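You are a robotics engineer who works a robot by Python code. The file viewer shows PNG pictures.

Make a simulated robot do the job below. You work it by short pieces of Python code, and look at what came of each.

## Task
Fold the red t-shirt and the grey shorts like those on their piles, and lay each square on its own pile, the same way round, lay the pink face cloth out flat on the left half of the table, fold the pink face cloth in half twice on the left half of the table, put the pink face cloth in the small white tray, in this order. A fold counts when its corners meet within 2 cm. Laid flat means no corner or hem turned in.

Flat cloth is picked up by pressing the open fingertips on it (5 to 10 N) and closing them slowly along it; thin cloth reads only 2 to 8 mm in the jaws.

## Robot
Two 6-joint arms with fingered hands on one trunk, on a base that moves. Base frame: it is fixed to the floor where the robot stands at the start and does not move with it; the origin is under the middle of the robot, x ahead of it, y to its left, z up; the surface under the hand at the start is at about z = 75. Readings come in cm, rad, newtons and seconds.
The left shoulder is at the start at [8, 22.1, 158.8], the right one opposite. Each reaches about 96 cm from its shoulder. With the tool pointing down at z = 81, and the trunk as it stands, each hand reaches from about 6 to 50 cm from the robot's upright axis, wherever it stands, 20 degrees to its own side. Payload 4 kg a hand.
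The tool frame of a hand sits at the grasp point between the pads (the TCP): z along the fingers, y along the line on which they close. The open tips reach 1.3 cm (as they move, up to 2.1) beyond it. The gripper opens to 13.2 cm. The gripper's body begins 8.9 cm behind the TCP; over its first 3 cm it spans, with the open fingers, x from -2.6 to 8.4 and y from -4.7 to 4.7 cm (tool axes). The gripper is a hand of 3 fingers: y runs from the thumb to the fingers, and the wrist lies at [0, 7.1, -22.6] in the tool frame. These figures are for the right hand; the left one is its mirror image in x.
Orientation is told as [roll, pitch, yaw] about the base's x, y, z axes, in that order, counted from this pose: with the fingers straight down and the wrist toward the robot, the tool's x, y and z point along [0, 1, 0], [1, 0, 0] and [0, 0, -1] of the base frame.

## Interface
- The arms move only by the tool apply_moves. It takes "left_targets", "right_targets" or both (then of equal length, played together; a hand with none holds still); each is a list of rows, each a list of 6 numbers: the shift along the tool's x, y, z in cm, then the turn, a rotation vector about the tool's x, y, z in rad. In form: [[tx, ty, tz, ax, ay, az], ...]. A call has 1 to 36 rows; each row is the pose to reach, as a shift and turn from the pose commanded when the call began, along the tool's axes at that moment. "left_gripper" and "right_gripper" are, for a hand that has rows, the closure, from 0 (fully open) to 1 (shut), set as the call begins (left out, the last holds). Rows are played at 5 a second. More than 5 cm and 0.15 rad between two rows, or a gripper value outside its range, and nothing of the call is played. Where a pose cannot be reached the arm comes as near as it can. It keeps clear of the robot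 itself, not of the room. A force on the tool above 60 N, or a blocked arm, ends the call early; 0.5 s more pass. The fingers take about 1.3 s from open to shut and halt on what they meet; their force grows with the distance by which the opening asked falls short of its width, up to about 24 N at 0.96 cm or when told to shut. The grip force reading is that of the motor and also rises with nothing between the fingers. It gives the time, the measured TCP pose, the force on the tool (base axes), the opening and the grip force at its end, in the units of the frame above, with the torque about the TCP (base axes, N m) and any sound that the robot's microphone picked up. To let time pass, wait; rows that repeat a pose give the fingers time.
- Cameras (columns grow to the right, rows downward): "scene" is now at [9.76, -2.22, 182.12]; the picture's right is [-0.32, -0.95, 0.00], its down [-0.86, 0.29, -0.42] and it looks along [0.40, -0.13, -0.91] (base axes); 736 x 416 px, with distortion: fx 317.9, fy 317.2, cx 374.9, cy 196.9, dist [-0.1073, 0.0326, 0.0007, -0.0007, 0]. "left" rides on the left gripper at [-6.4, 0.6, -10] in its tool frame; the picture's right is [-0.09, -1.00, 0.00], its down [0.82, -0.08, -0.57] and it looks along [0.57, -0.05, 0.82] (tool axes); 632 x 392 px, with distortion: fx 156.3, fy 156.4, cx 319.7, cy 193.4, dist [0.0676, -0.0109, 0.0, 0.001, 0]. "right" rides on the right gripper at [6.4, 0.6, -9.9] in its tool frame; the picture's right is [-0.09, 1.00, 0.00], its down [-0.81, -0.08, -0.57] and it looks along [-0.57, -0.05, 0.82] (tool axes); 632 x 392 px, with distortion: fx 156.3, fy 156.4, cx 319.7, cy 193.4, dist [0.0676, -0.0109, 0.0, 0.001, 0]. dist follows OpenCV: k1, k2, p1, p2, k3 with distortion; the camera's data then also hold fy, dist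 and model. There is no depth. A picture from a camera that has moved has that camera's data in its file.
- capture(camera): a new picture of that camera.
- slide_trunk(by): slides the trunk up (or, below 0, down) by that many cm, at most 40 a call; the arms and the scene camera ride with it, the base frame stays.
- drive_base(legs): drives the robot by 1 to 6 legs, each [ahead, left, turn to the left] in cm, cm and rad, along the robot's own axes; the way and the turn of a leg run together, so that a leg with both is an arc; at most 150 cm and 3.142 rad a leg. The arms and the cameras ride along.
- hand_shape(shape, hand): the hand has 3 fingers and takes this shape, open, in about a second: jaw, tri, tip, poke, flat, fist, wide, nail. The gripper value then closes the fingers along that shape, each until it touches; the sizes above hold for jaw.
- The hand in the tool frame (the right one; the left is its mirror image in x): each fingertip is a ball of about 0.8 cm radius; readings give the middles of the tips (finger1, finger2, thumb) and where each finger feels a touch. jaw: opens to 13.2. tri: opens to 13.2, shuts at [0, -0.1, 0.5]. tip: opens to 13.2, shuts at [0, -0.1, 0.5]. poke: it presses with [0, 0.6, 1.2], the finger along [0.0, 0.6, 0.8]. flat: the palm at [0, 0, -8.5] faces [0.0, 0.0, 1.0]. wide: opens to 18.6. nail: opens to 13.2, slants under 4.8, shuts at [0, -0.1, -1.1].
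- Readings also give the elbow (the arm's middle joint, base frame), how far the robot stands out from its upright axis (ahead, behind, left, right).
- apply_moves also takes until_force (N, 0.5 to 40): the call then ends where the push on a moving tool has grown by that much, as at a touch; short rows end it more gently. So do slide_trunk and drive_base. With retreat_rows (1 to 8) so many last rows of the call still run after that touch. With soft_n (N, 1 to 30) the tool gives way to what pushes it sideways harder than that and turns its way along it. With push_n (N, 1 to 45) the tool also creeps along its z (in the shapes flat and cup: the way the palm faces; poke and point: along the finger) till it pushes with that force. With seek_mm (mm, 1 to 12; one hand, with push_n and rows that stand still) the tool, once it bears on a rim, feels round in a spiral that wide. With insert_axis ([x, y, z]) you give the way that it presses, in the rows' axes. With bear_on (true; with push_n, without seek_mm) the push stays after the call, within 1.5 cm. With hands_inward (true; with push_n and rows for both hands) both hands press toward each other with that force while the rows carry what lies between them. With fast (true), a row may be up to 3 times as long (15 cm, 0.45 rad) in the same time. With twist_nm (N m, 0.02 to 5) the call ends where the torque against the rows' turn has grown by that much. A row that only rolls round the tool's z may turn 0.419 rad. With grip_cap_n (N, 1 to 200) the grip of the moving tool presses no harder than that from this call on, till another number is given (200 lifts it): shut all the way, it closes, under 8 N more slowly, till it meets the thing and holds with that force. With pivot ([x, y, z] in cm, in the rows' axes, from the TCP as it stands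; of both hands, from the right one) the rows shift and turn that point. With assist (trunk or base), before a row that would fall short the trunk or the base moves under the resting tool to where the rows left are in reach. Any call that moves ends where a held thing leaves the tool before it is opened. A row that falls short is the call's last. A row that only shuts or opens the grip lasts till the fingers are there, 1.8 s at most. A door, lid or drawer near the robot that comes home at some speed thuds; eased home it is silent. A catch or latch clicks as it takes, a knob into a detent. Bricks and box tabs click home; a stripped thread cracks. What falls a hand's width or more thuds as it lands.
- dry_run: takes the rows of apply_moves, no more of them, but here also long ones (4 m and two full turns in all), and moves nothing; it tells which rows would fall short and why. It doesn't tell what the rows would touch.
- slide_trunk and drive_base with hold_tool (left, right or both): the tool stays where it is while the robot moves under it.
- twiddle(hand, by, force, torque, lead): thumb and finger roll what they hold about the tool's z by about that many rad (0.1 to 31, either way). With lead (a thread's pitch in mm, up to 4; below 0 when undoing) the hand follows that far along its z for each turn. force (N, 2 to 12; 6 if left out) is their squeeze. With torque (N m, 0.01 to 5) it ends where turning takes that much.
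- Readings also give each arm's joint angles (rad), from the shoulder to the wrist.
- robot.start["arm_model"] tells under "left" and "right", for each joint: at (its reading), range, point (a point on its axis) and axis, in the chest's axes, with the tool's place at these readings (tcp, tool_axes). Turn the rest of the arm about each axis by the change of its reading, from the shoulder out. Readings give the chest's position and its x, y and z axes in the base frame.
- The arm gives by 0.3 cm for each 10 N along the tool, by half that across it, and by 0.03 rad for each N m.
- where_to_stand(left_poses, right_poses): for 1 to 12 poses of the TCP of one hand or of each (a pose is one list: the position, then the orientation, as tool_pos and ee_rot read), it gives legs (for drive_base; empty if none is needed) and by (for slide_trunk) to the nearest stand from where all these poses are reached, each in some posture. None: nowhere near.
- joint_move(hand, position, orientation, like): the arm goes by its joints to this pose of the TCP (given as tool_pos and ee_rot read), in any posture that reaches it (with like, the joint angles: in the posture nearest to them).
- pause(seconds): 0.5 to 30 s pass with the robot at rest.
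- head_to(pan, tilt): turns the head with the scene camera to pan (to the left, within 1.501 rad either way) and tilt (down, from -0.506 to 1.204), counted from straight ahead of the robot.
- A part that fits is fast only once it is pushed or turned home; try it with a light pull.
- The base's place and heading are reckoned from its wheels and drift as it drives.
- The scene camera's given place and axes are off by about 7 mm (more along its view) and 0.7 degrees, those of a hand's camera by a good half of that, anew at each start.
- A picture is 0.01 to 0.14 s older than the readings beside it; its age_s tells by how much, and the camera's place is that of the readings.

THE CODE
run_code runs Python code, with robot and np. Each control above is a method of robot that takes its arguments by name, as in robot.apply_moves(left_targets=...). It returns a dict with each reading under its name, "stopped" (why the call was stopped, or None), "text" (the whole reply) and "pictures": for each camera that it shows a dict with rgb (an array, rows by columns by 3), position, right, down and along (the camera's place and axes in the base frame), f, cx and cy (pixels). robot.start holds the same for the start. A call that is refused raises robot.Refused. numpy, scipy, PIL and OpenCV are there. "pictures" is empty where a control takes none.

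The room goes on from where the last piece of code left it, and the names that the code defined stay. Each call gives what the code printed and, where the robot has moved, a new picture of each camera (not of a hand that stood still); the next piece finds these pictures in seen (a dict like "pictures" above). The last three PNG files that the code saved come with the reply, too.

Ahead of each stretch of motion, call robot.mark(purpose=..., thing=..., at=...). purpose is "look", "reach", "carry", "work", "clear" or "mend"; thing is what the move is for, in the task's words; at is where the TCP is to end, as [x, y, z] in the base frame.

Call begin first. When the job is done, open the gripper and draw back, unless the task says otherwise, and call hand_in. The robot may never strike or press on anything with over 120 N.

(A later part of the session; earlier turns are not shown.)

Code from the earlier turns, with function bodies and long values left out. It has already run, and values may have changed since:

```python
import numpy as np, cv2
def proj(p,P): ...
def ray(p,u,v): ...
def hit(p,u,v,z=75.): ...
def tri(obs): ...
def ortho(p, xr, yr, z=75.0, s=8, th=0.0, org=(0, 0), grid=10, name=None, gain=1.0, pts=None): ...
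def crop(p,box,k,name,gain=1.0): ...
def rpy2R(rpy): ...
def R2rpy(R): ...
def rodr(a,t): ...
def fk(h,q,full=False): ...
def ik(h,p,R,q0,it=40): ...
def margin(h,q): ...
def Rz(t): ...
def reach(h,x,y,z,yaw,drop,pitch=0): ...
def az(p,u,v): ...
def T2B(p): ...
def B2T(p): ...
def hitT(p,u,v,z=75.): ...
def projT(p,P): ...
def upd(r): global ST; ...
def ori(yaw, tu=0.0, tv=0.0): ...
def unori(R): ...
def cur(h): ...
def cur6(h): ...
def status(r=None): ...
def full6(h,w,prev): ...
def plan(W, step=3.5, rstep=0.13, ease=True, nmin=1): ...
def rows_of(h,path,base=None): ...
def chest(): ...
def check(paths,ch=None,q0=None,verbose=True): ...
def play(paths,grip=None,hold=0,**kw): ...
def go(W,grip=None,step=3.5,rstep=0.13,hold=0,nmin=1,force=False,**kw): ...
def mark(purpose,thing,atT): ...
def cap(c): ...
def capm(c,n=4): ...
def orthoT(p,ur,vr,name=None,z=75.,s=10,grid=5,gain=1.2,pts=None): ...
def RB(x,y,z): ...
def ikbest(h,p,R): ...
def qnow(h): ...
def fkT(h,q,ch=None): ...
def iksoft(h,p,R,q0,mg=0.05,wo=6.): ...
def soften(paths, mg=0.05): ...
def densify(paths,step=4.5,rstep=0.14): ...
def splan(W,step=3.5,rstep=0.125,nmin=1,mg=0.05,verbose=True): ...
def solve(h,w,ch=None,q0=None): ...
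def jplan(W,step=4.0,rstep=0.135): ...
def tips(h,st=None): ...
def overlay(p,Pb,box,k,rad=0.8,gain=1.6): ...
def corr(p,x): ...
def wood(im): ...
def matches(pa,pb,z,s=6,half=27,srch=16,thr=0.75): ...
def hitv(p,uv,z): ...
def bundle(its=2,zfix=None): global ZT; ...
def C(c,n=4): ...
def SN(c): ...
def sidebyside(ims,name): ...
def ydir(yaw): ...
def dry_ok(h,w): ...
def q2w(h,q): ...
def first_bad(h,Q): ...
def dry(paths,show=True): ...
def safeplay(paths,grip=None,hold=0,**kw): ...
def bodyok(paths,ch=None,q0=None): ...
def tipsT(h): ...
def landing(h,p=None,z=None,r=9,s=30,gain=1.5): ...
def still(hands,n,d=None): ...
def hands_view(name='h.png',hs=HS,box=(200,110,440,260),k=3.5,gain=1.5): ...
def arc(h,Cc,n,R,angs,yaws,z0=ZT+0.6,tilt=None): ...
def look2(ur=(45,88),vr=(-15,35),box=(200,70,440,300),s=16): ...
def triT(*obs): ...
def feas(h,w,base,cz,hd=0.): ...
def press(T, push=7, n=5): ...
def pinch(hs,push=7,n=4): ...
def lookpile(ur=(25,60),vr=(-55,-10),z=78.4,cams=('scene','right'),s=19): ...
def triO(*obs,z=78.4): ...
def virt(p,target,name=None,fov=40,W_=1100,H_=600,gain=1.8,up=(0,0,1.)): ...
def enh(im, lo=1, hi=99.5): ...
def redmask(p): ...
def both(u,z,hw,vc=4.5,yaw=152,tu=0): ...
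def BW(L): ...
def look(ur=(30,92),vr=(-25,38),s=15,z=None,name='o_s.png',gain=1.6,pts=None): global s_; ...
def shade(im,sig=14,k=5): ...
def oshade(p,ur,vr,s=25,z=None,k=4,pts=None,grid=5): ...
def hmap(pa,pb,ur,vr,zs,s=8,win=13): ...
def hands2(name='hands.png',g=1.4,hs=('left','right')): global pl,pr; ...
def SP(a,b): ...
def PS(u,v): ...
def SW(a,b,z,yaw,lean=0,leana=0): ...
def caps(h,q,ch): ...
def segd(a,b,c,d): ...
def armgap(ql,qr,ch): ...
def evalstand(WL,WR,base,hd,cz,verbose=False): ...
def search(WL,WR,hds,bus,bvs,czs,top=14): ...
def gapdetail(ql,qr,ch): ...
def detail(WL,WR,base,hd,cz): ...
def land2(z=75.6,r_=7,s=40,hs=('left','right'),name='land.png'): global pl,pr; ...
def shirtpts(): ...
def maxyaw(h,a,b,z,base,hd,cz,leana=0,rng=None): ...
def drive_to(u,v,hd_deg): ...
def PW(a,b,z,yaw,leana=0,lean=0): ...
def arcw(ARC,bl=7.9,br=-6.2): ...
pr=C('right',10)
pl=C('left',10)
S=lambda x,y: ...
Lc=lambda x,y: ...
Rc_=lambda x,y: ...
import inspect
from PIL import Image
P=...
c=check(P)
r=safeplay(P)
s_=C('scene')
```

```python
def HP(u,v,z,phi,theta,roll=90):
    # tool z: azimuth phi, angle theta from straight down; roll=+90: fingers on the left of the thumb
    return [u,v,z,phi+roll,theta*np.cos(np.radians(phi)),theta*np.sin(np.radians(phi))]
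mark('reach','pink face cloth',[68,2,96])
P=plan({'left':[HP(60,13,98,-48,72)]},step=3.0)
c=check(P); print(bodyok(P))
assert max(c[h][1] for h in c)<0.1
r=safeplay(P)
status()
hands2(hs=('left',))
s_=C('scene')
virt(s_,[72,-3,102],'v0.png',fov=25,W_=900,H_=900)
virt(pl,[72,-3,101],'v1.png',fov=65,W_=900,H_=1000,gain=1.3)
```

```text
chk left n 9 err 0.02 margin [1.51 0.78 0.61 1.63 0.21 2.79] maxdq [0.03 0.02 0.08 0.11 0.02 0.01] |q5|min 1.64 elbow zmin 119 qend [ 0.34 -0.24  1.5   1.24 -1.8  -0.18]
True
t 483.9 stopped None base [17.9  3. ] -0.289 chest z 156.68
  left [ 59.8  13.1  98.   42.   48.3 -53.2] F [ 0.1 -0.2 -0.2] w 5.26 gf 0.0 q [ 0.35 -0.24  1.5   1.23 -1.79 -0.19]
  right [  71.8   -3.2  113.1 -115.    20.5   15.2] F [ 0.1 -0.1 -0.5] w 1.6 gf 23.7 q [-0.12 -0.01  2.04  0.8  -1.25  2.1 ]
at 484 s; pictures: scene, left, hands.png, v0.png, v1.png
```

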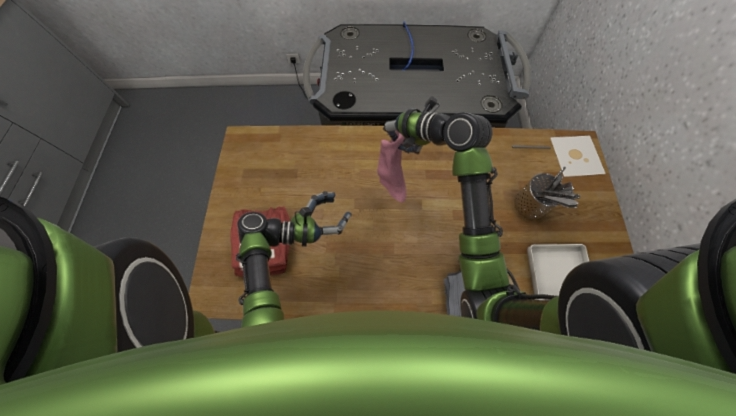

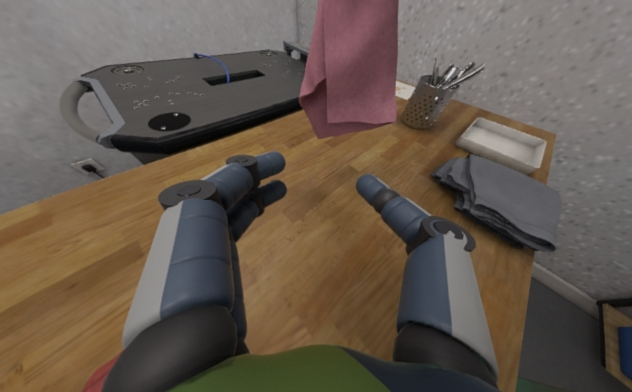

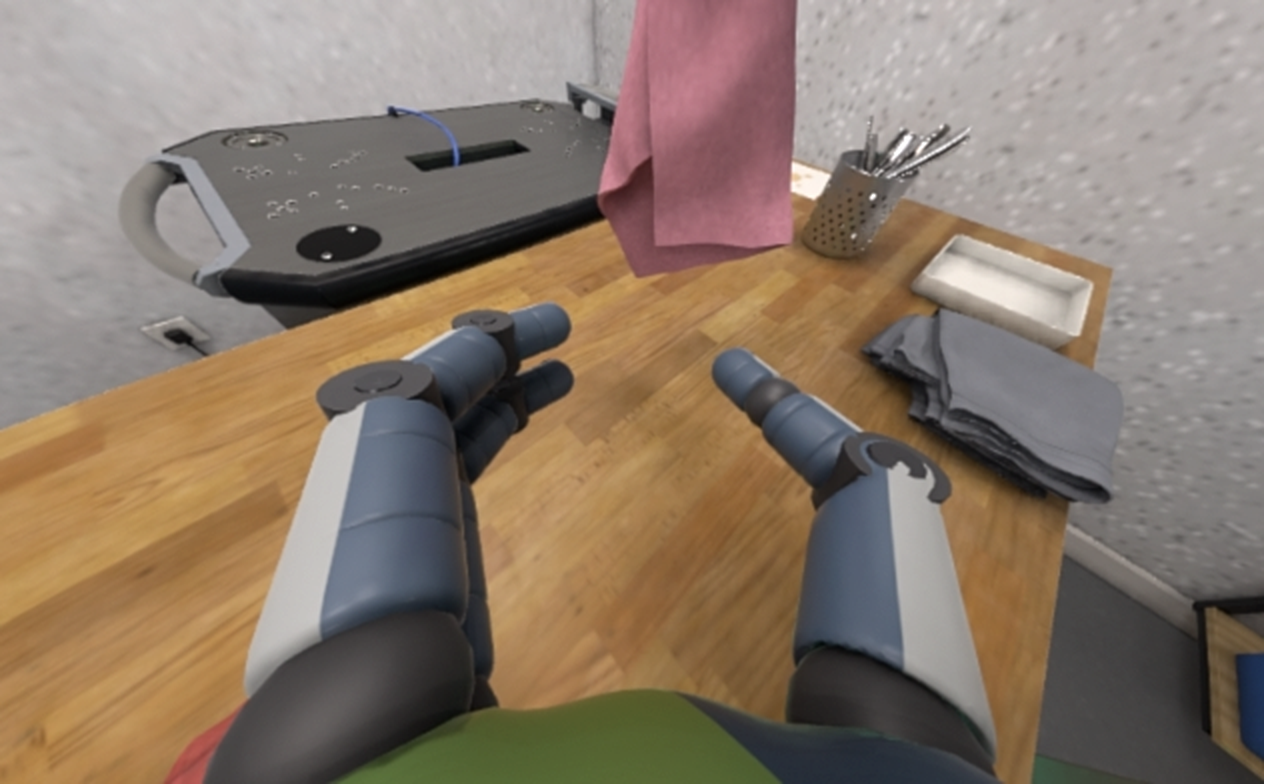

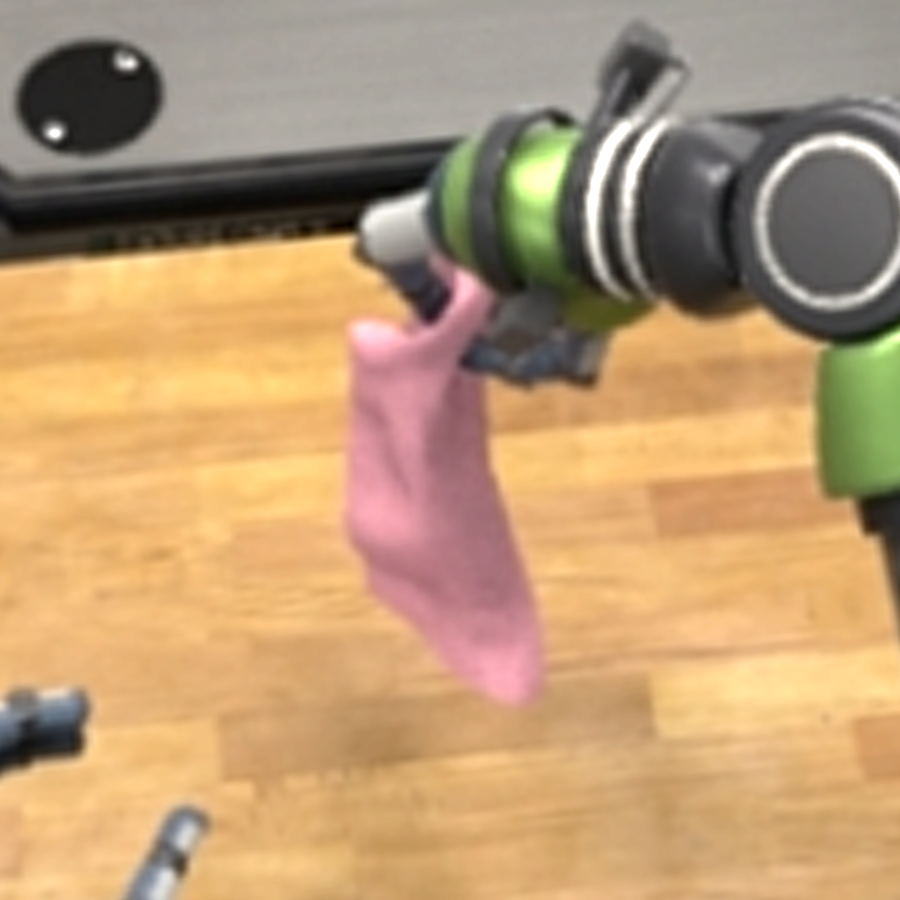

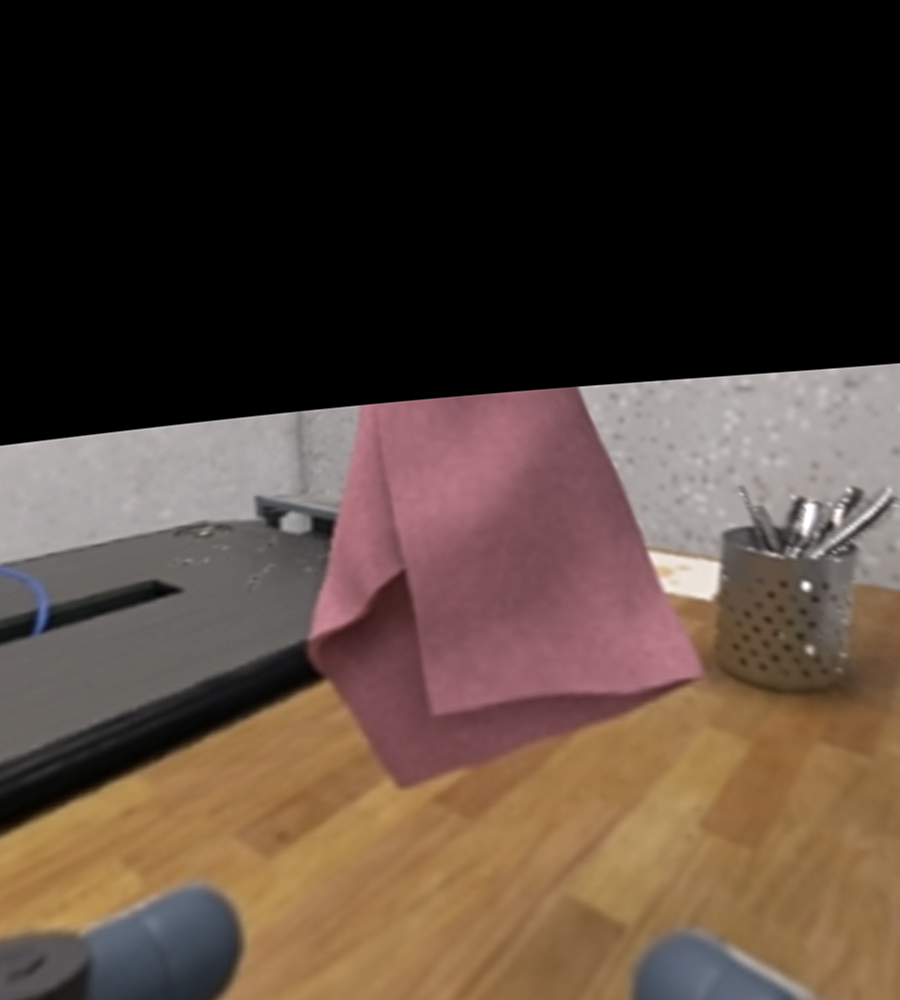

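```python
import cv2
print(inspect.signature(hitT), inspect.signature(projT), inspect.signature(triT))
def camT(p):
    return np.array(B2T(p['position'])) 
def raypts(p,px,py,zs): return np.array([hitT(p,px,py,z) for z in zs])
def rayT(p,px,py):
    o=camT(p); 
    d=np.array(hitT(p,px,py,o[2]-1.0))-o
    return o,d/np.linalg.norm(d)
print(camT(pl),camT(s_))
def epi(pa,pix,pb,box,k=8,name='epi.png',ts=np.arange(15,45,1.0),gain=1.5):
    x0,y0,x1,y1=box
    im=cv2.resize(np.clip(pb['rgb'][y0:y1,x0:x1].astype(float)*gain,0,255).astype(np.uint8),None,fx=k,fy=k,interpolation=cv2.INTER_CUBIC)
    cols=[(0,255,0),(0,255,255),(255,255,0),(255,255,255),(0,0,255)]
    for j,(px,py) in enumerate(pix):
        o,d=rayT(pa,px,py)
        for t in ts:
            q=np.ravel(projT(pb,o+t*d))
            c=(int((q[0]-x0+0.5)*k),int((q[1]-y0+0.5)*k))
            cv2.circle(im,c,2,cols[j%5],-1)
            if int(t)%5==0 and t==int(t): cv2.putText(im,str(int(t)),(c[0]+3,c[1]-3),0,0.45,cols[j%5],1)
    Image.fromarray(im).save(name)
crop(pl,(280,60,410,150),8,'c1.png',1.4)
pix=[(327.5,122.5),(319,138),(396,122),(299,99)]
epi(pl,pix,s_,(350,120,440,215),k=11)
epi(pl,pix,pr,(260,90,420,250),k=6,name='epi2.png')
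```

```text
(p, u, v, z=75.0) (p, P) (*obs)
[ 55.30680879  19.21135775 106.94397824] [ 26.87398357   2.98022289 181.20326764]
at 484 s; pictures: c1.png, epi.png, epi2.png
```

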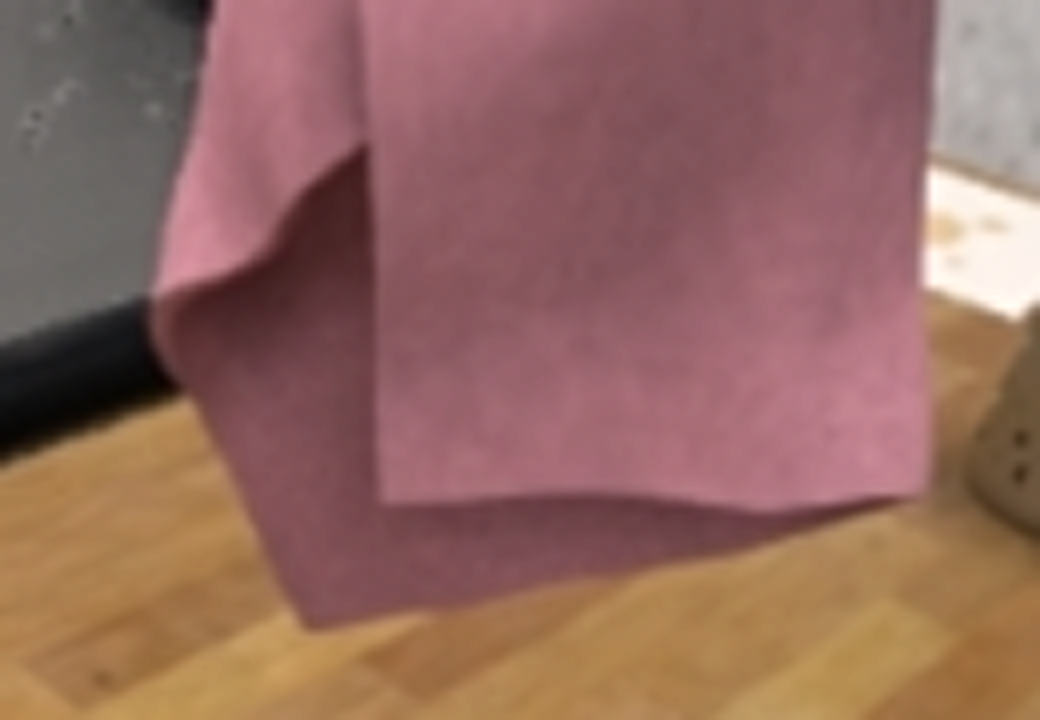

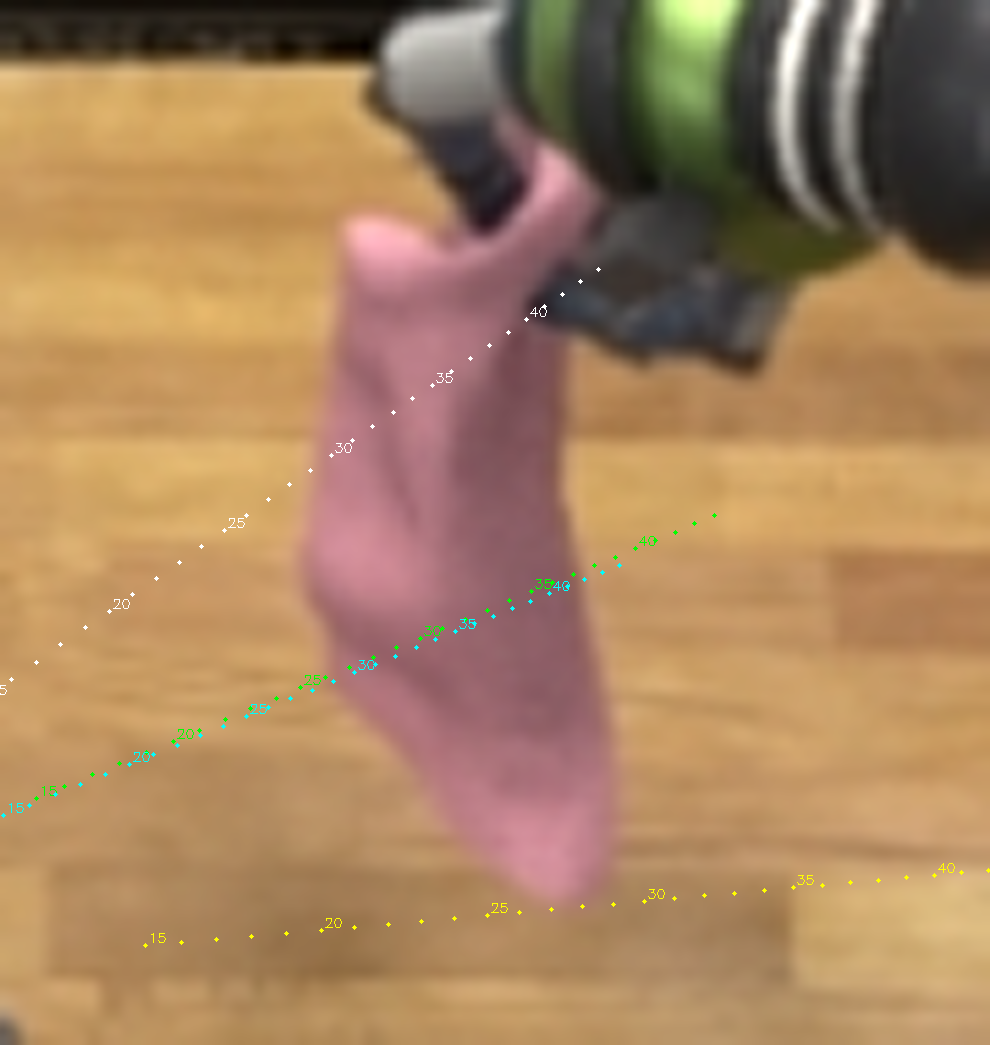

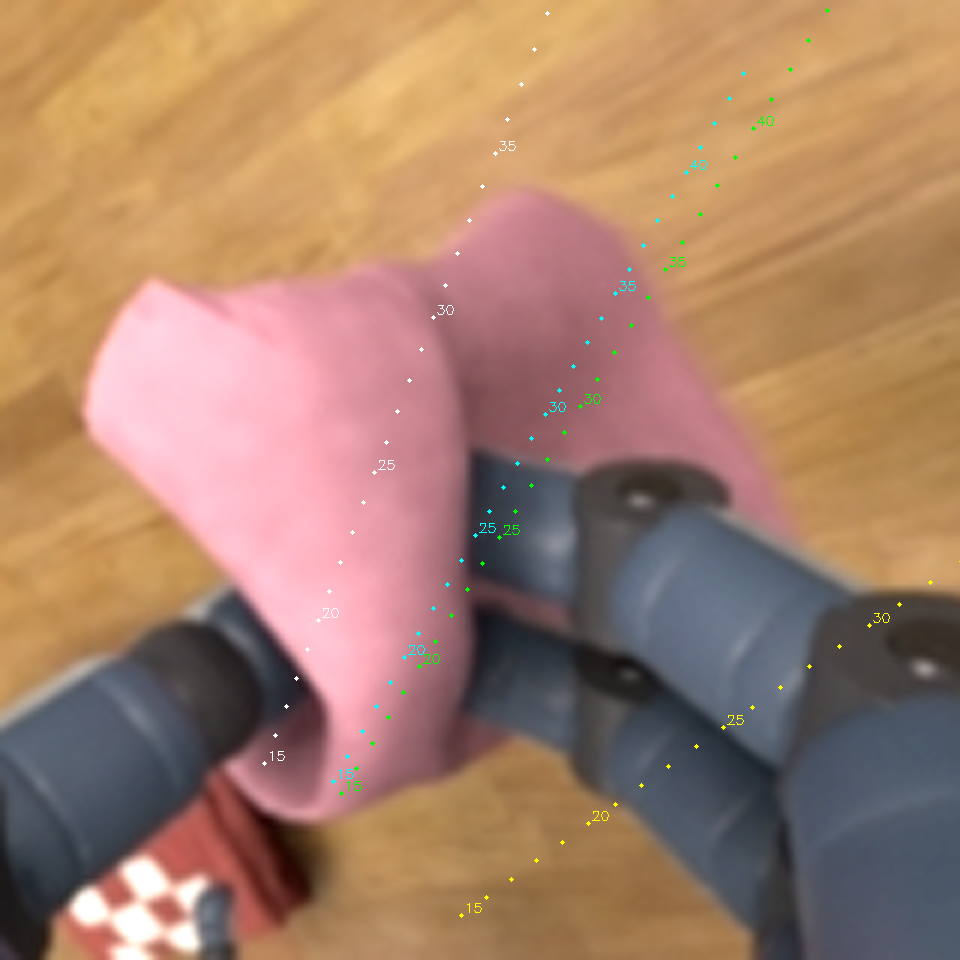

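```python
def rp(p,px,py,t):
    o,d=rayT(p,px,py); return o+t*d
A=rp(pl,327.5,122.5,26.3); F=rp(pl,396,122,27.3); B=rp(pl,319,138,31)
print('A',A,'F',F,'B',B, np.linalg.norm(A-F), np.linalg.norm(B-F))
# vertical edge points
for py in [100,70,40,10]:
    row=pl['rgb'][py].astype(float)
    print(py,[int(x) for x in row[318:334,0]])
for (px,py) in [(326.5,100),(325.5,70),(324,40),(323,10)]:
    print([np.round(rp(pl,px,py,t),1) for t in (22,24,26)])
epi(pl,[(326.5,100),(325.5,70),(324,40),(323,10),(355,121)],s_,(350,120,440,215),k=11,ts=np.arange(18,34,1.0))
pl_b=pl
```

```text
A [69.57941704  1.17114891 94.19511481] F [61.91605984 -4.71923478 95.58904356] B [72.1578614  -0.1817884  89.59612798] 9.765587599054289 12.704249527444563
100 [70, 72, 76, 76, 76, 76, 76, 74, 77, 94, 96, 96, 98, 98, 98, 98]
70 [119, 116, 113, 108, 102, 96, 92, 102, 118, 121, 120, 120, 120, 119, 118, 116]
40 [127, 122, 118, 117, 111, 108, 119, 127, 128, 130, 132, 130, 128, 129, 132, 132]
10 [136, 139, 141, 135, 128, 122, 127, 128, 128, 126, 125, 126, 128, 128, 128, 127]
[array([68.2,  3.6, 98.4]), array([69.4,  2.2, 97.6]), array([70.6,  0.8, 96.8])]
[array([ 69.2,   3.2, 100.9]), array([ 70.4,   1.8, 100.3]), array([71.7,  0.3, 99.8])]
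[array([ 69.8,   3.2, 103. ]), array([ 71.1,   1.7, 102.6]), array([ 72.5,   0.2, 102.3])]
[array([ 70.2,   3.2, 104.8]), array([ 71.6,   1.7, 104.6]), array([ 72.9,   0.2, 104.4])]
at 484 s; pictures: epi.png
```

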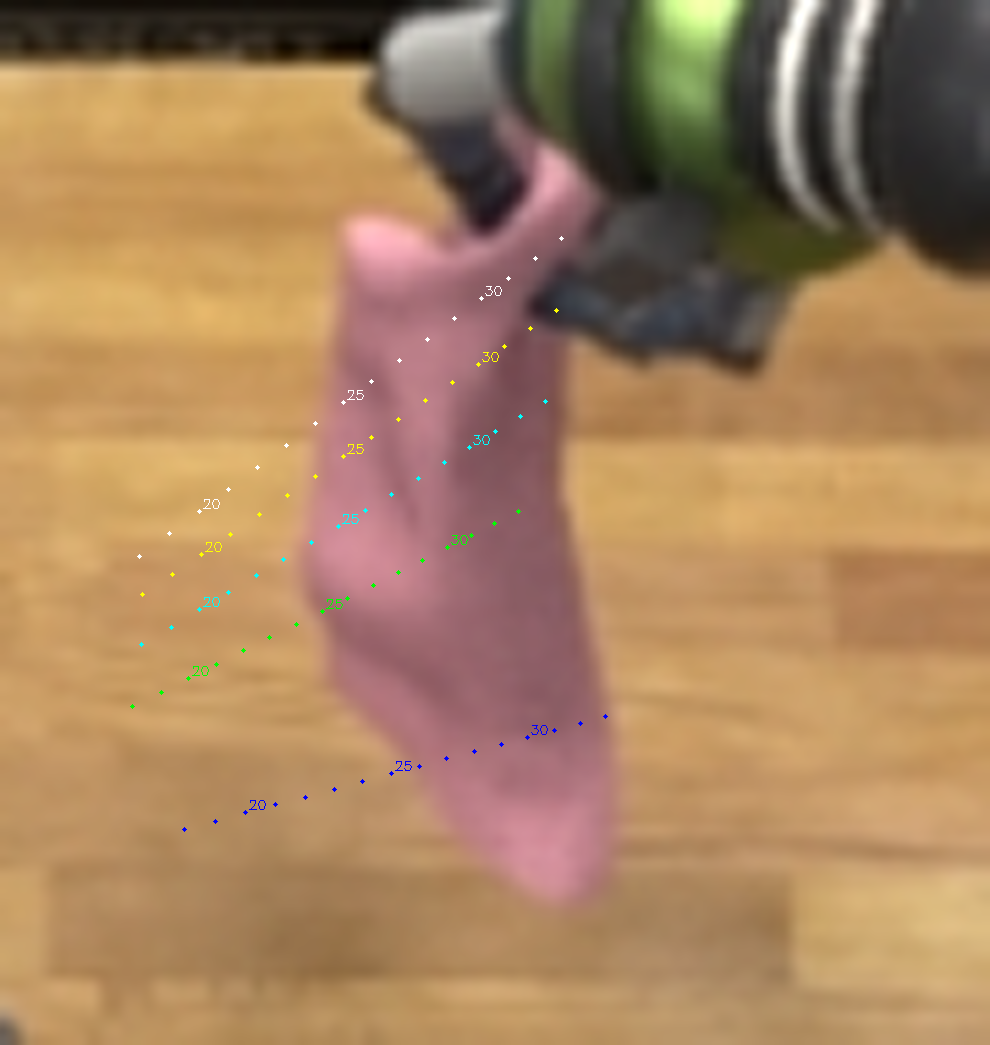

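```python
base=(17.9,3.0); cz=156.7
def fq(h,p,b=None,z=None,hd=0.0):
    ok,q=feas(h,p,b or base,z or cz,hd)
    return (bool(ok),np.round(q,2).tolist())
for pos in [(72,-3,113),(74,-8,110),(76,-6,108)]:
    for yaw in [-55,-40,-25]:
        for (tu,tv) in [(10,20),(20,20),(30,20),(40,15)]:
            print(pos,yaw,tu,tv,fq('right',[*pos,yaw,tu,tv]))
for A_ in [(67,-4,94),(69,-9,91),(71,-7,89)]:
    for phi in [-80,-65,-50]:
        print(A_,phi,[fq('left',HP(*A_,phi,th)) for th in (70,85)])
```

```text
(72, -3, 113) -55 10 20 (False, [-0.06, 0.28, 1.73, 1.05, -2.01, 1.38])
(72, -3, 113) -55 20 20 (True, [-0.06, 0.19, 1.85, 0.98, -1.92, 1.26])
(72, -3, 113) -55 30 20 (True, [-0.07, 0.09, 1.95, 0.92, -1.8, 1.13])
(72, -3, 113) -55 40 15 (True, [-0.13, -0.01, 2.04, 0.78, -1.65, 1.05])
(72, -3, 113) -40 10 20 (False, [-0.08, 0.32, 1.69, 0.99, -2.01, 1.16])
(72, -3, 113) -40 20 20 (False, [-0.09, 0.23, 1.82, 0.91, -2.01, 1.05])
(72, -3, 113) -40 30 20 (True, [-0.09, 0.13, 1.93, 0.83, -1.94, 0.94])
(72, -3, 113) -40 40 15 (True, [-0.16, 0.03, 2.03, 0.67, -1.79, 0.87])
(72, -3, 113) -25 10 20 (False, [-0.09, 0.36, 1.67, 0.9, -2.01, 0.92])
(72, -3, 113) -25 20 20 (False, [-0.11, 0.26, 1.81, 0.8, -2.01, 0.83])
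(72, -3, 113) -25 30 20 (False, [-0.13, 0.16, 1.92, 0.71, -2.01, 0.72])
(72, -3, 113) -25 40 15 (True, [-0.19, 0.06, 2.02, 0.54, -1.91, 0.67])
(74, -8, 110) -55 10 20 (False, [0.05, 0.31, 1.59, 1.02, -2.01, 1.22])
(74, -8, 110) -55 20 20 (True, [0.05, 0.21, 1.72, 0.97, -1.95, 1.11])
(74, -8, 110) -55 30 20 (True, [0.05, 0.11, 1.82, 0.94, -1.83, 0.98])
(74, -8, 110) -55 40 15 (True, [0.01, 0.01, 1.93, 0.82, -1.67, 0.89])
(74, -8, 110) -40 10 20 (False, [0.03, 0.35, 1.56, 0.93, -2.01, 0.99])
(74, -8, 110) -40 20 20 (False, [0.03, 0.25, 1.7, 0.88, -2.01, 0.89])
(74, -8, 110) -40 30 20 (True, [0.03, 0.15, 1.81, 0.82, -1.96, 0.78])
(74, -8, 110) -40 40 15 (True, [-0.02, 0.04, 1.92, 0.7, -1.8, 0.71])
(74, -8, 110) -25 10 20 (False, [0.01, 0.38, 1.55, 0.81, -2.01, 0.74])
(74, -8, 110) -25 20 20 (False, [0.0, 0.28, 1.7, 0.74, -2.01, 0.65])
(74, -8, 110) -25 30 20 (False, [-0.0, 0.17, 1.81, 0.68, -2.01, 0.56])
(74, -8, 110) -25 40 15 (True, [-0.05, 0.07, 1.92, 0.55, -1.9, 0.51])
(76, -6, 108) -55 10 20 (False, [0.01, 0.35, 1.47, 0.99, -1.98, 1.17])
(76, -6, 108) -55 20 20 (True, [0.01, 0.25, 1.61, 0.95, -1.88, 1.07])
(76, -6, 108) -55 30 20 (True, [0.0, 0.15, 1.72, 0.91, -1.75, 0.95])
(76, -6, 108) -55 40 15 (True, [-0.04, 0.05, 1.82, 0.8, -1.59, 0.88])
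(76, -6, 108) -40 10 20 (False, [-0.01, 0.39, 1.43, 0.89, -2.01, 0.94])
(76, -6, 108) -40 20 20 (False, [-0.02, 0.29, 1.58, 0.85, -2.0, 0.86])
(76, -6, 108) -40 30 20 (True, [-0.02, 0.18, 1.7, 0.8, -1.88, 0.76])
(76, -6, 108) -40 40 15 (True, [-0.07, 0.09, 1.82, 0.68, -1.72, 0.7])
(76, -6, 108) -25 10 20 (False, [-0.04, 0.42, 1.42, 0.77, -2.01, 0.69])
(76, -6, 108) -25 20 20 (False, [-0.04, 0.32, 1.57, 0.71, -2.01, 0.62])
(76, -6, 108) -25 30 20 (False, [-0.05, 0.21, 1.7, 0.66, -1.97, 0.54])
(76, -6, 108) -25 40 15 (True, [-0.1, 0.11, 1.81, 0.53, -1.82, 0.51])
(67, -4, 94) -80 [(True, [-0.16, 0.41, 0.58, 1.13, -1.74, -0.44]), (False, [-0.13, 0.43, 0.43, 1.24, -1.82, -0.71])]
(67, -4, 94) -65 [(True, [-0.18, 0.17, 0.94, 1.28, -1.55, -0.24]), (True, [-0.15, 0.36, 0.43, 1.44, -1.6, -0.73])]
(67, -4, 94) -50 [(True, [-0.25, 0.01, 1.14, 1.41, -1.27, -0.13]), (True, [-0.23, 0.11, 0.81, 1.65, -1.35, -0.59])]
(69, -9, 91) -80 [(False, [-0.26, 0.48, 0.45, 1.16, -1.64, -0.46]), (False, [-0.24, 0.35, 0.6, 1.32, -1.67, -0.56])]
(69, -9, 91) -65 [(True, [-0.29, 0.42, 0.45, 1.36, -1.41, -0.46]), (False, [-0.27, 0.35, 0.48, 1.52, -1.51, -0.68])]
(69, -9, 91) -50 [(True, [-0.37, 0.18, 0.82, 1.51, -1.15, -0.28]), (False, [-0.35, 0.51, 0.03, 1.84, -1.33, -1.0])]
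(71, -7, 89) -80 [(False, [-0.21, 0.47, 0.47, 1.12, -1.67, -0.47]), (False, [-0.18, 0.41, 0.49, 1.26, -1.79, -0.66])]
(71, -7, 89) -65 [(False, [-0.23, 0.39, 0.51, 1.32, -1.44, -0.43]), (False, [-0.21, 0.37, 0.43, 1.47, -1.55, -0.7])]
(71, -7, 89) -50 [(True, [-0.3, 0.32, 0.54, 1.54, -1.2, -0.44]), (False, [-0.28, 0.26, 0.54, 1.73, -1.29, -0.71])]
at 484 s; pictures: none, as the robot has not moved
```

```python
mark('reach','pink face cloth',[67,-3,96])
P=plan({'right':[[72,-3,114,-45,28,22]],'left':[HP(61.5,9,98.5,-62,72)]},step=2.0,rstep=0.1)
c=check(P); print(bodyok(P))
r=safeplay(P)
status()
s_=C('scene'); hands2()
virt(s_,[70,-3,102],'v0.png',fov=25,W_=900,H_=900)
crop(pl,(240,0,420,200),5,'c1.png',1.4)
```

```text
chk right n 14 err 0.01 margin [1.76 1.15 0.53 1.87 0.07 0.94] maxdq [0.01 0.01 0.01 0.04 0.06 0.09] |q5|min 1.25 elbow zmin 119 qend [-0.07  0.14  1.93  0.92 -1.94  1.04]
 chk left n 14 err 0.01 margin [1.53 0.91 1.06 1.63 0.11 2.81] maxdq [0.01 0.01 0.01 0.   0.01 0.02] |q5|min 1.79 elbow zmin 119 qend [ 0.2  -0.1   1.38  1.2  -1.9  -0.19]
True
t 487.3 stopped None base [17.9  3. ] -0.289 chest z 156.6
  left [ 61.5   9.   98.5  28.3  34.1 -63.5] F [-0.6 -0.3 -0.3] w 5.26 gf 0.1 q [ 0.2  -0.09  1.36  1.2  -1.89 -0.2 ]
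  right [ 71.9  -2.8 114.  -44.8  27.8  22.1] F [ 1.  -0.6  0.1] w 1.44 gf 24.0 q [-0.08  0.13  1.93  0.92 -1.93  1.04]
at 488 s; pictures: scene, right, left, hands.png, v0.png, c1.png
```

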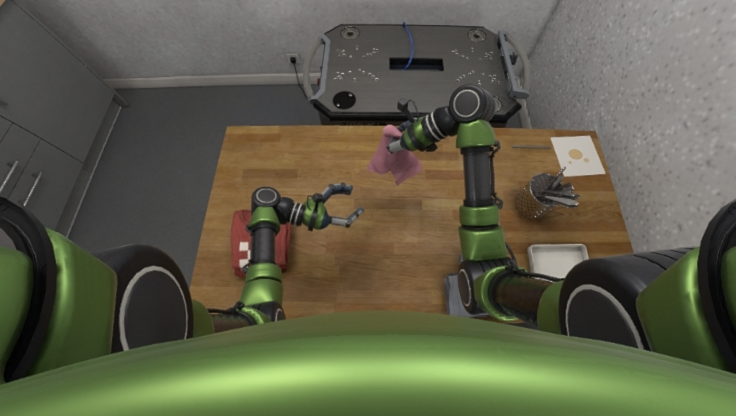

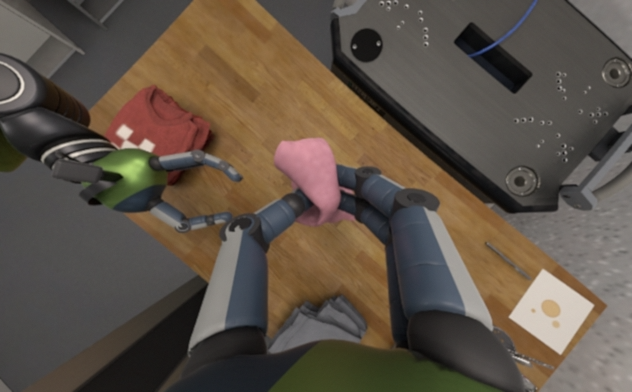

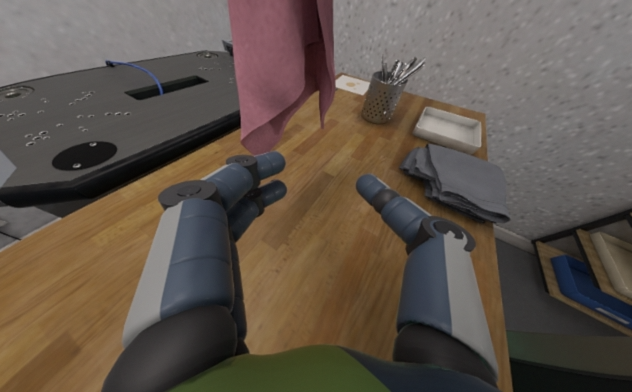

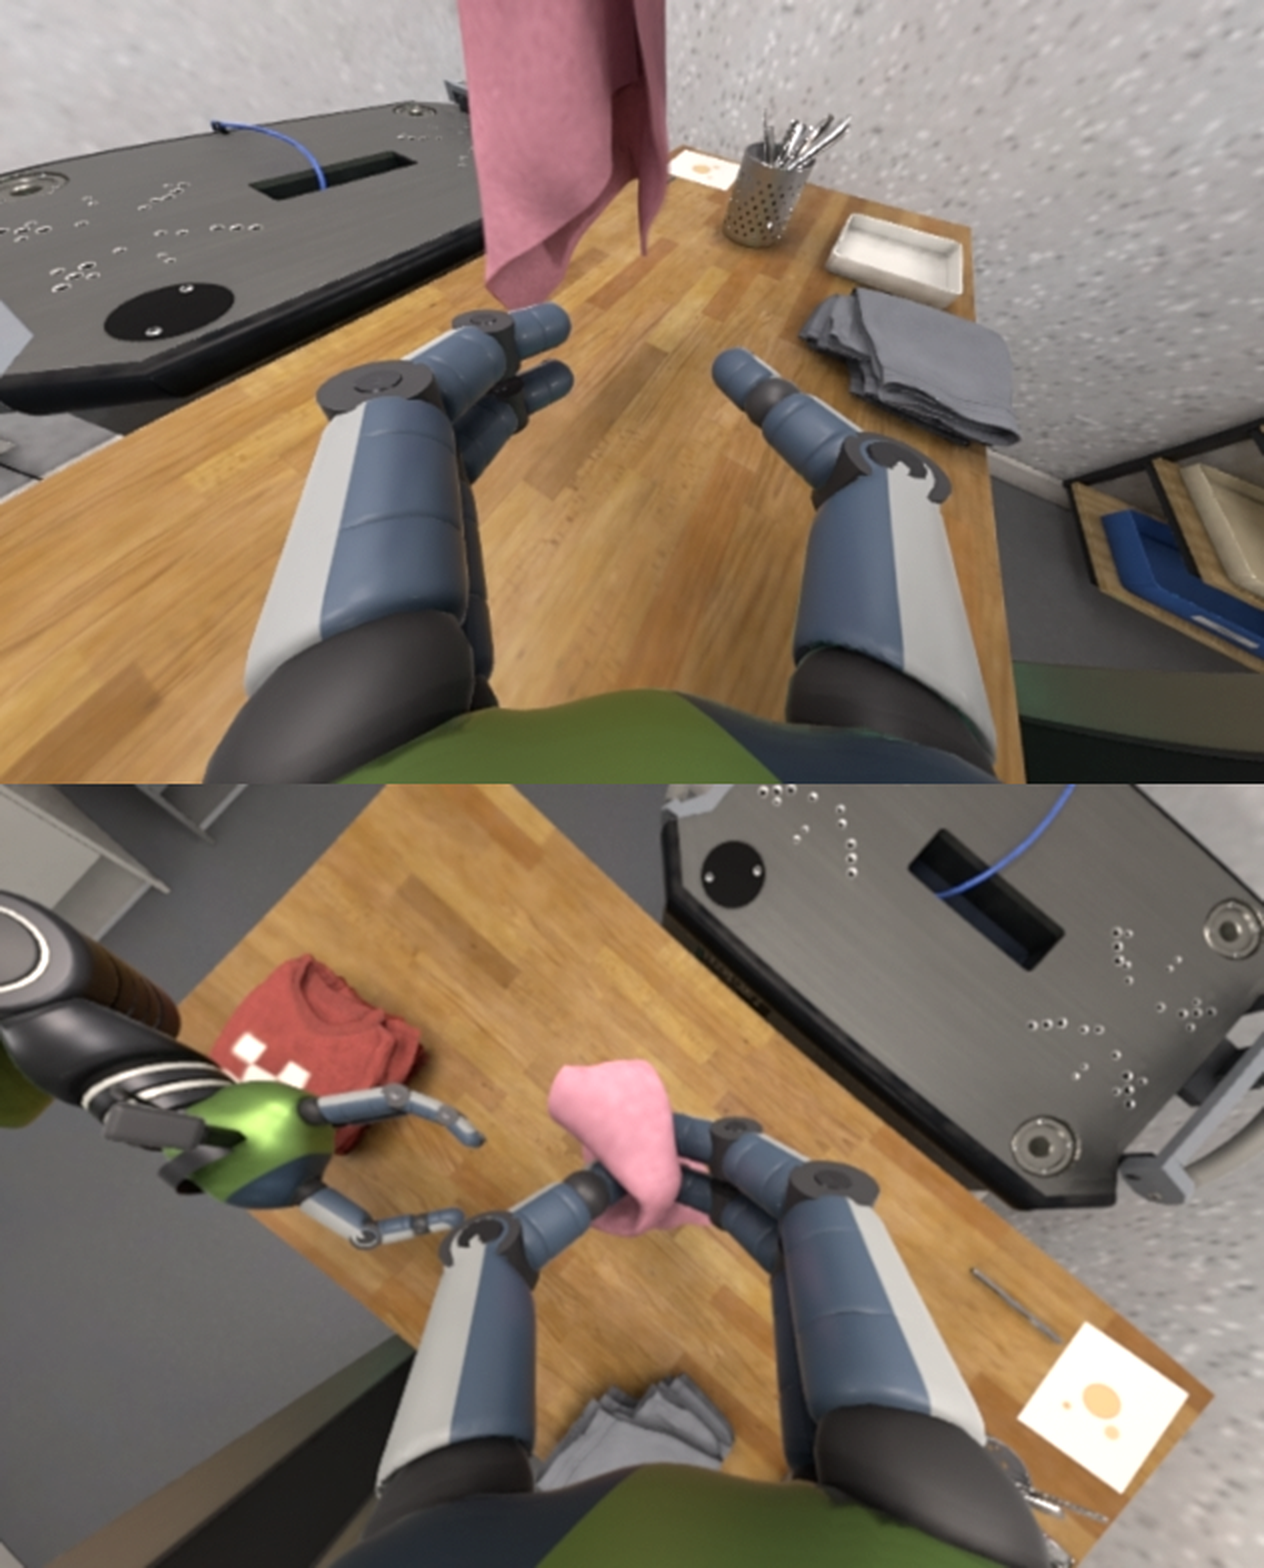

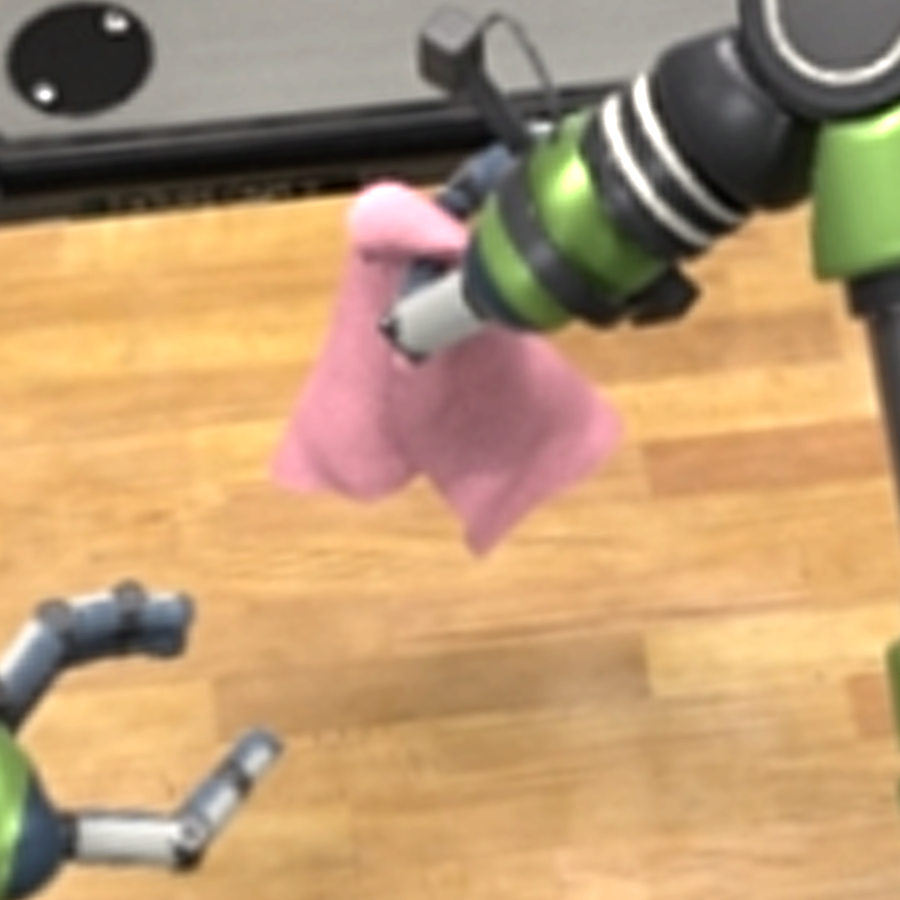

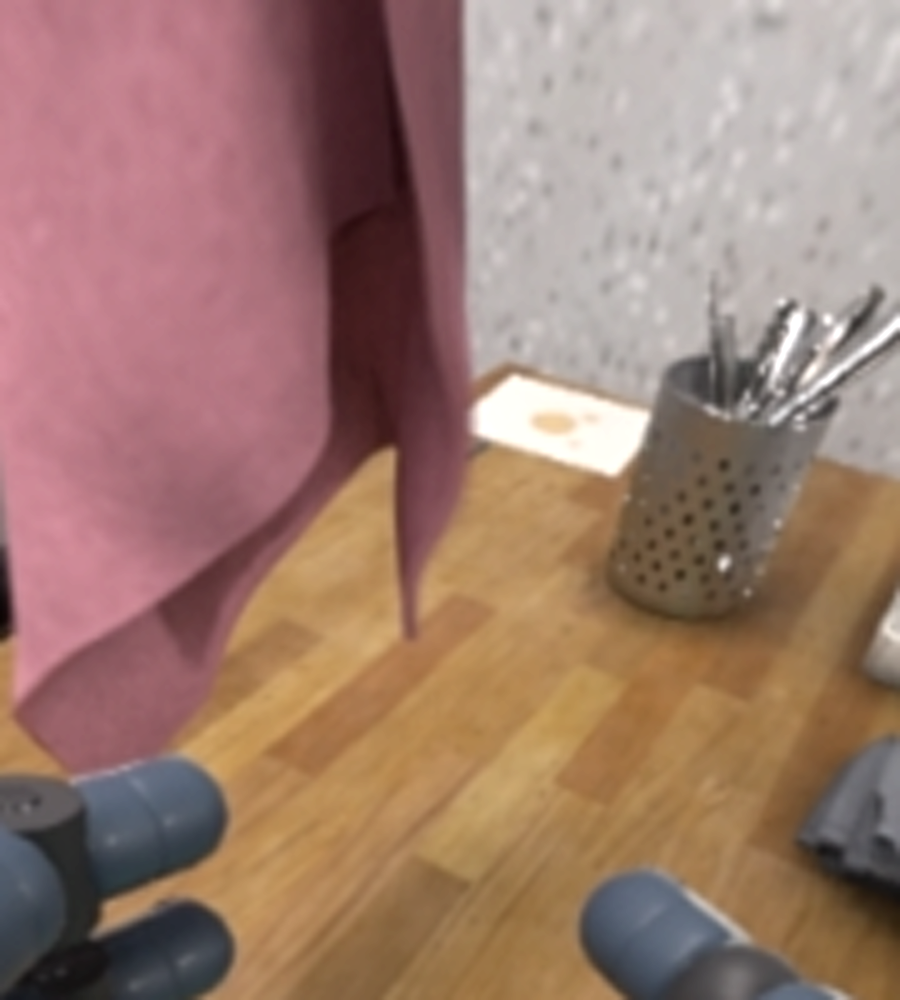

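```python
pix=[(322,127.5),(319.3,98),(333,92),(325,48),(317,5)]
epi(pl,pix,s_,(360,120,435,195),k=13,ts=np.arange(18,34,1.0))
pl_c=pl
```

```text
at 488 s; pictures: epi.png
```

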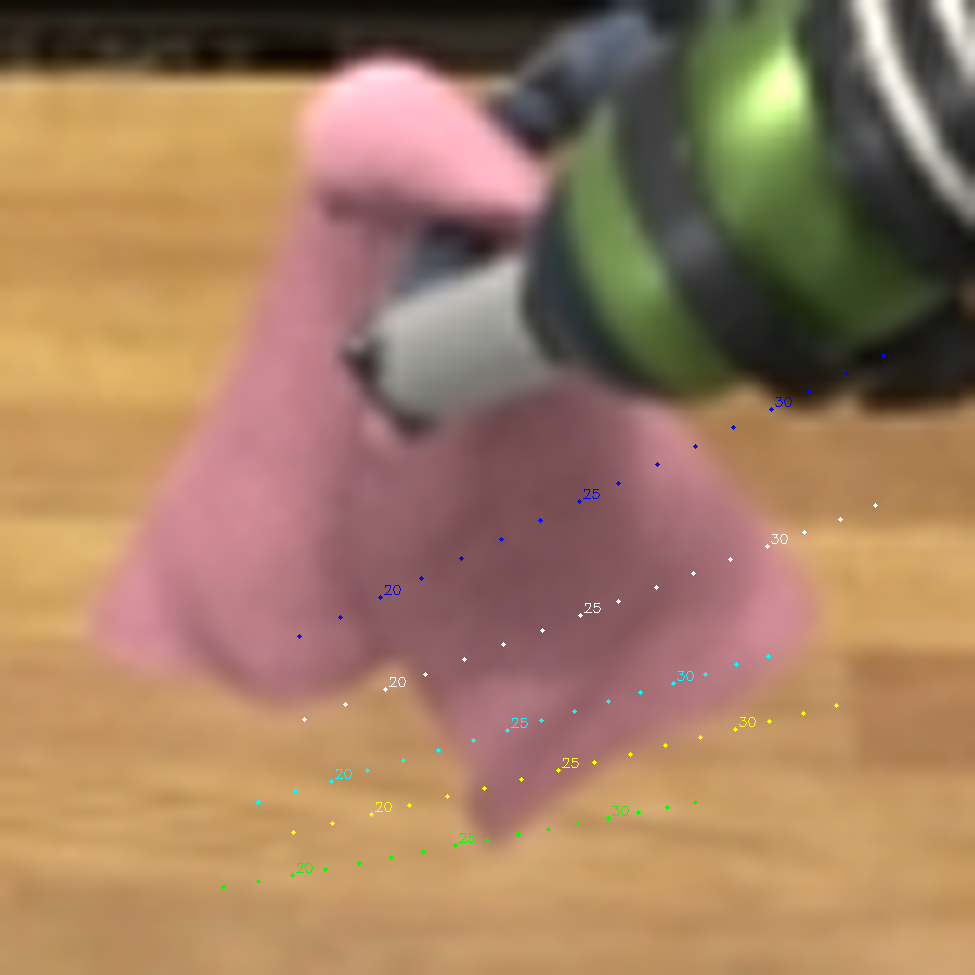

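```python
A=rp(pl,322,127.5,26.2)
E1=rp(pl,319.3,98,23.9); E2=rp(pl,325,48,20.8); E3=rp(pl,333,92,28.5)
print('A',A,'edge up',E1,E2,'bottom',E3, 'fold',rp(pl,319,89,33))
print('other lobe',rp(pl,305,88,20),rp(pl,244,141,24))
epi(pl,[(305,86),(296,101),(244,141),(280,135),(272,120)],s_,(360,120,435,195),k=13,ts=np.arange(15,34,1.0))
```

```text
A [68.51067272 -4.18957509 94.09701077] edge up [68.95878415 -3.40667154 98.27197376] [ 67.99829409  -1.9653318  103.22675464] bottom [69.345439   -8.33294424 97.41376294] fold [ 73.28422607 -11.16033866  95.99928557]
other lobe [ 68.73261257   0.33365555 100.43472436] [75.06932533  4.94967204 93.96344302]
at 488 s; pictures: epi.png
```

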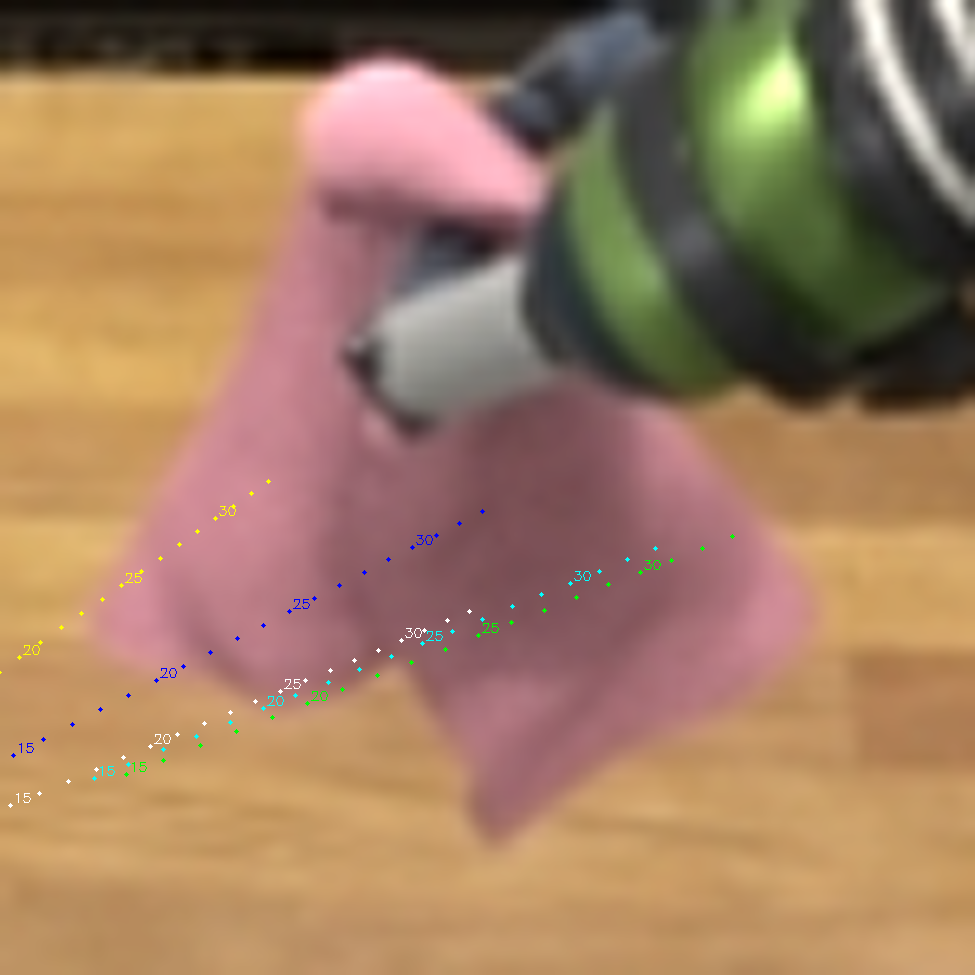

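```python
mark('reach','pink face cloth',[66.5,-1.5,96])
P=plan({'right':[[71.0,-1.4,114,-44,29,22],[69.7,0.6,114,-44,30,22]],'left':[HP(63.0,5,93.5,-64,76),HP(66.4,-1.4,92.3,-66,78)]},step=1.8,rstep=0.1)
c=check(P); print(bodyok(P))
r=safeplay(P,grip={'left':0.72})
status()
s_=C('scene'); hands2(hs=('left',))
virt(s_,[68,0,100],'v0.png',fov=22,W_=900,H_=900)
print(tipsT('left'))
```

```text
chk right n 10 err 0.01 margin [1.69 1.22 0.55 1.94 0.07 1.93] maxdq [0.01 0.01 0.01 0.01 0.01 0.01] |q5|min 1.86 elbow zmin 120 qend [-0.18  0.07  2.01  0.88 -1.86  1.07]
 chk left n 10 err 0.01 margin [1.68 1.07 0.63 1.54 0.12 2.46] maxdq [0.04 0.05 0.1  0.02 0.04 0.06] |q5|min 1.63 elbow zmin 119 qend [-0.09  0.25  0.66  1.32 -1.63 -0.54]
True
t 491.0 stopped None base [17.9  3. ] -0.289 chest z 156.6
  left [ 66.4  -1.5  92.3  23.8  31.5 -71. ] F [-0.5  0.5  0.5] w 3.64 gf 0.0 q [-0.09  0.26  0.64  1.32 -1.62 -0.56]
  right [ 69.8   0.5 114.  -44.1  29.7  21.8] F [ 0.4 -0.1 -0.7] w 1.44 gf 23.5 q [-0.18  0.07  2.01  0.87 -1.86  1.06]
[[69.19775118 -1.14188807 93.25960629]
 [68.78590154 -0.61580527 91.08727649]
 [63.93563841 -2.98272719 92.1738897 ]]
at 492 s; pictures: scene, right, left, hands.png, v0.png
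```

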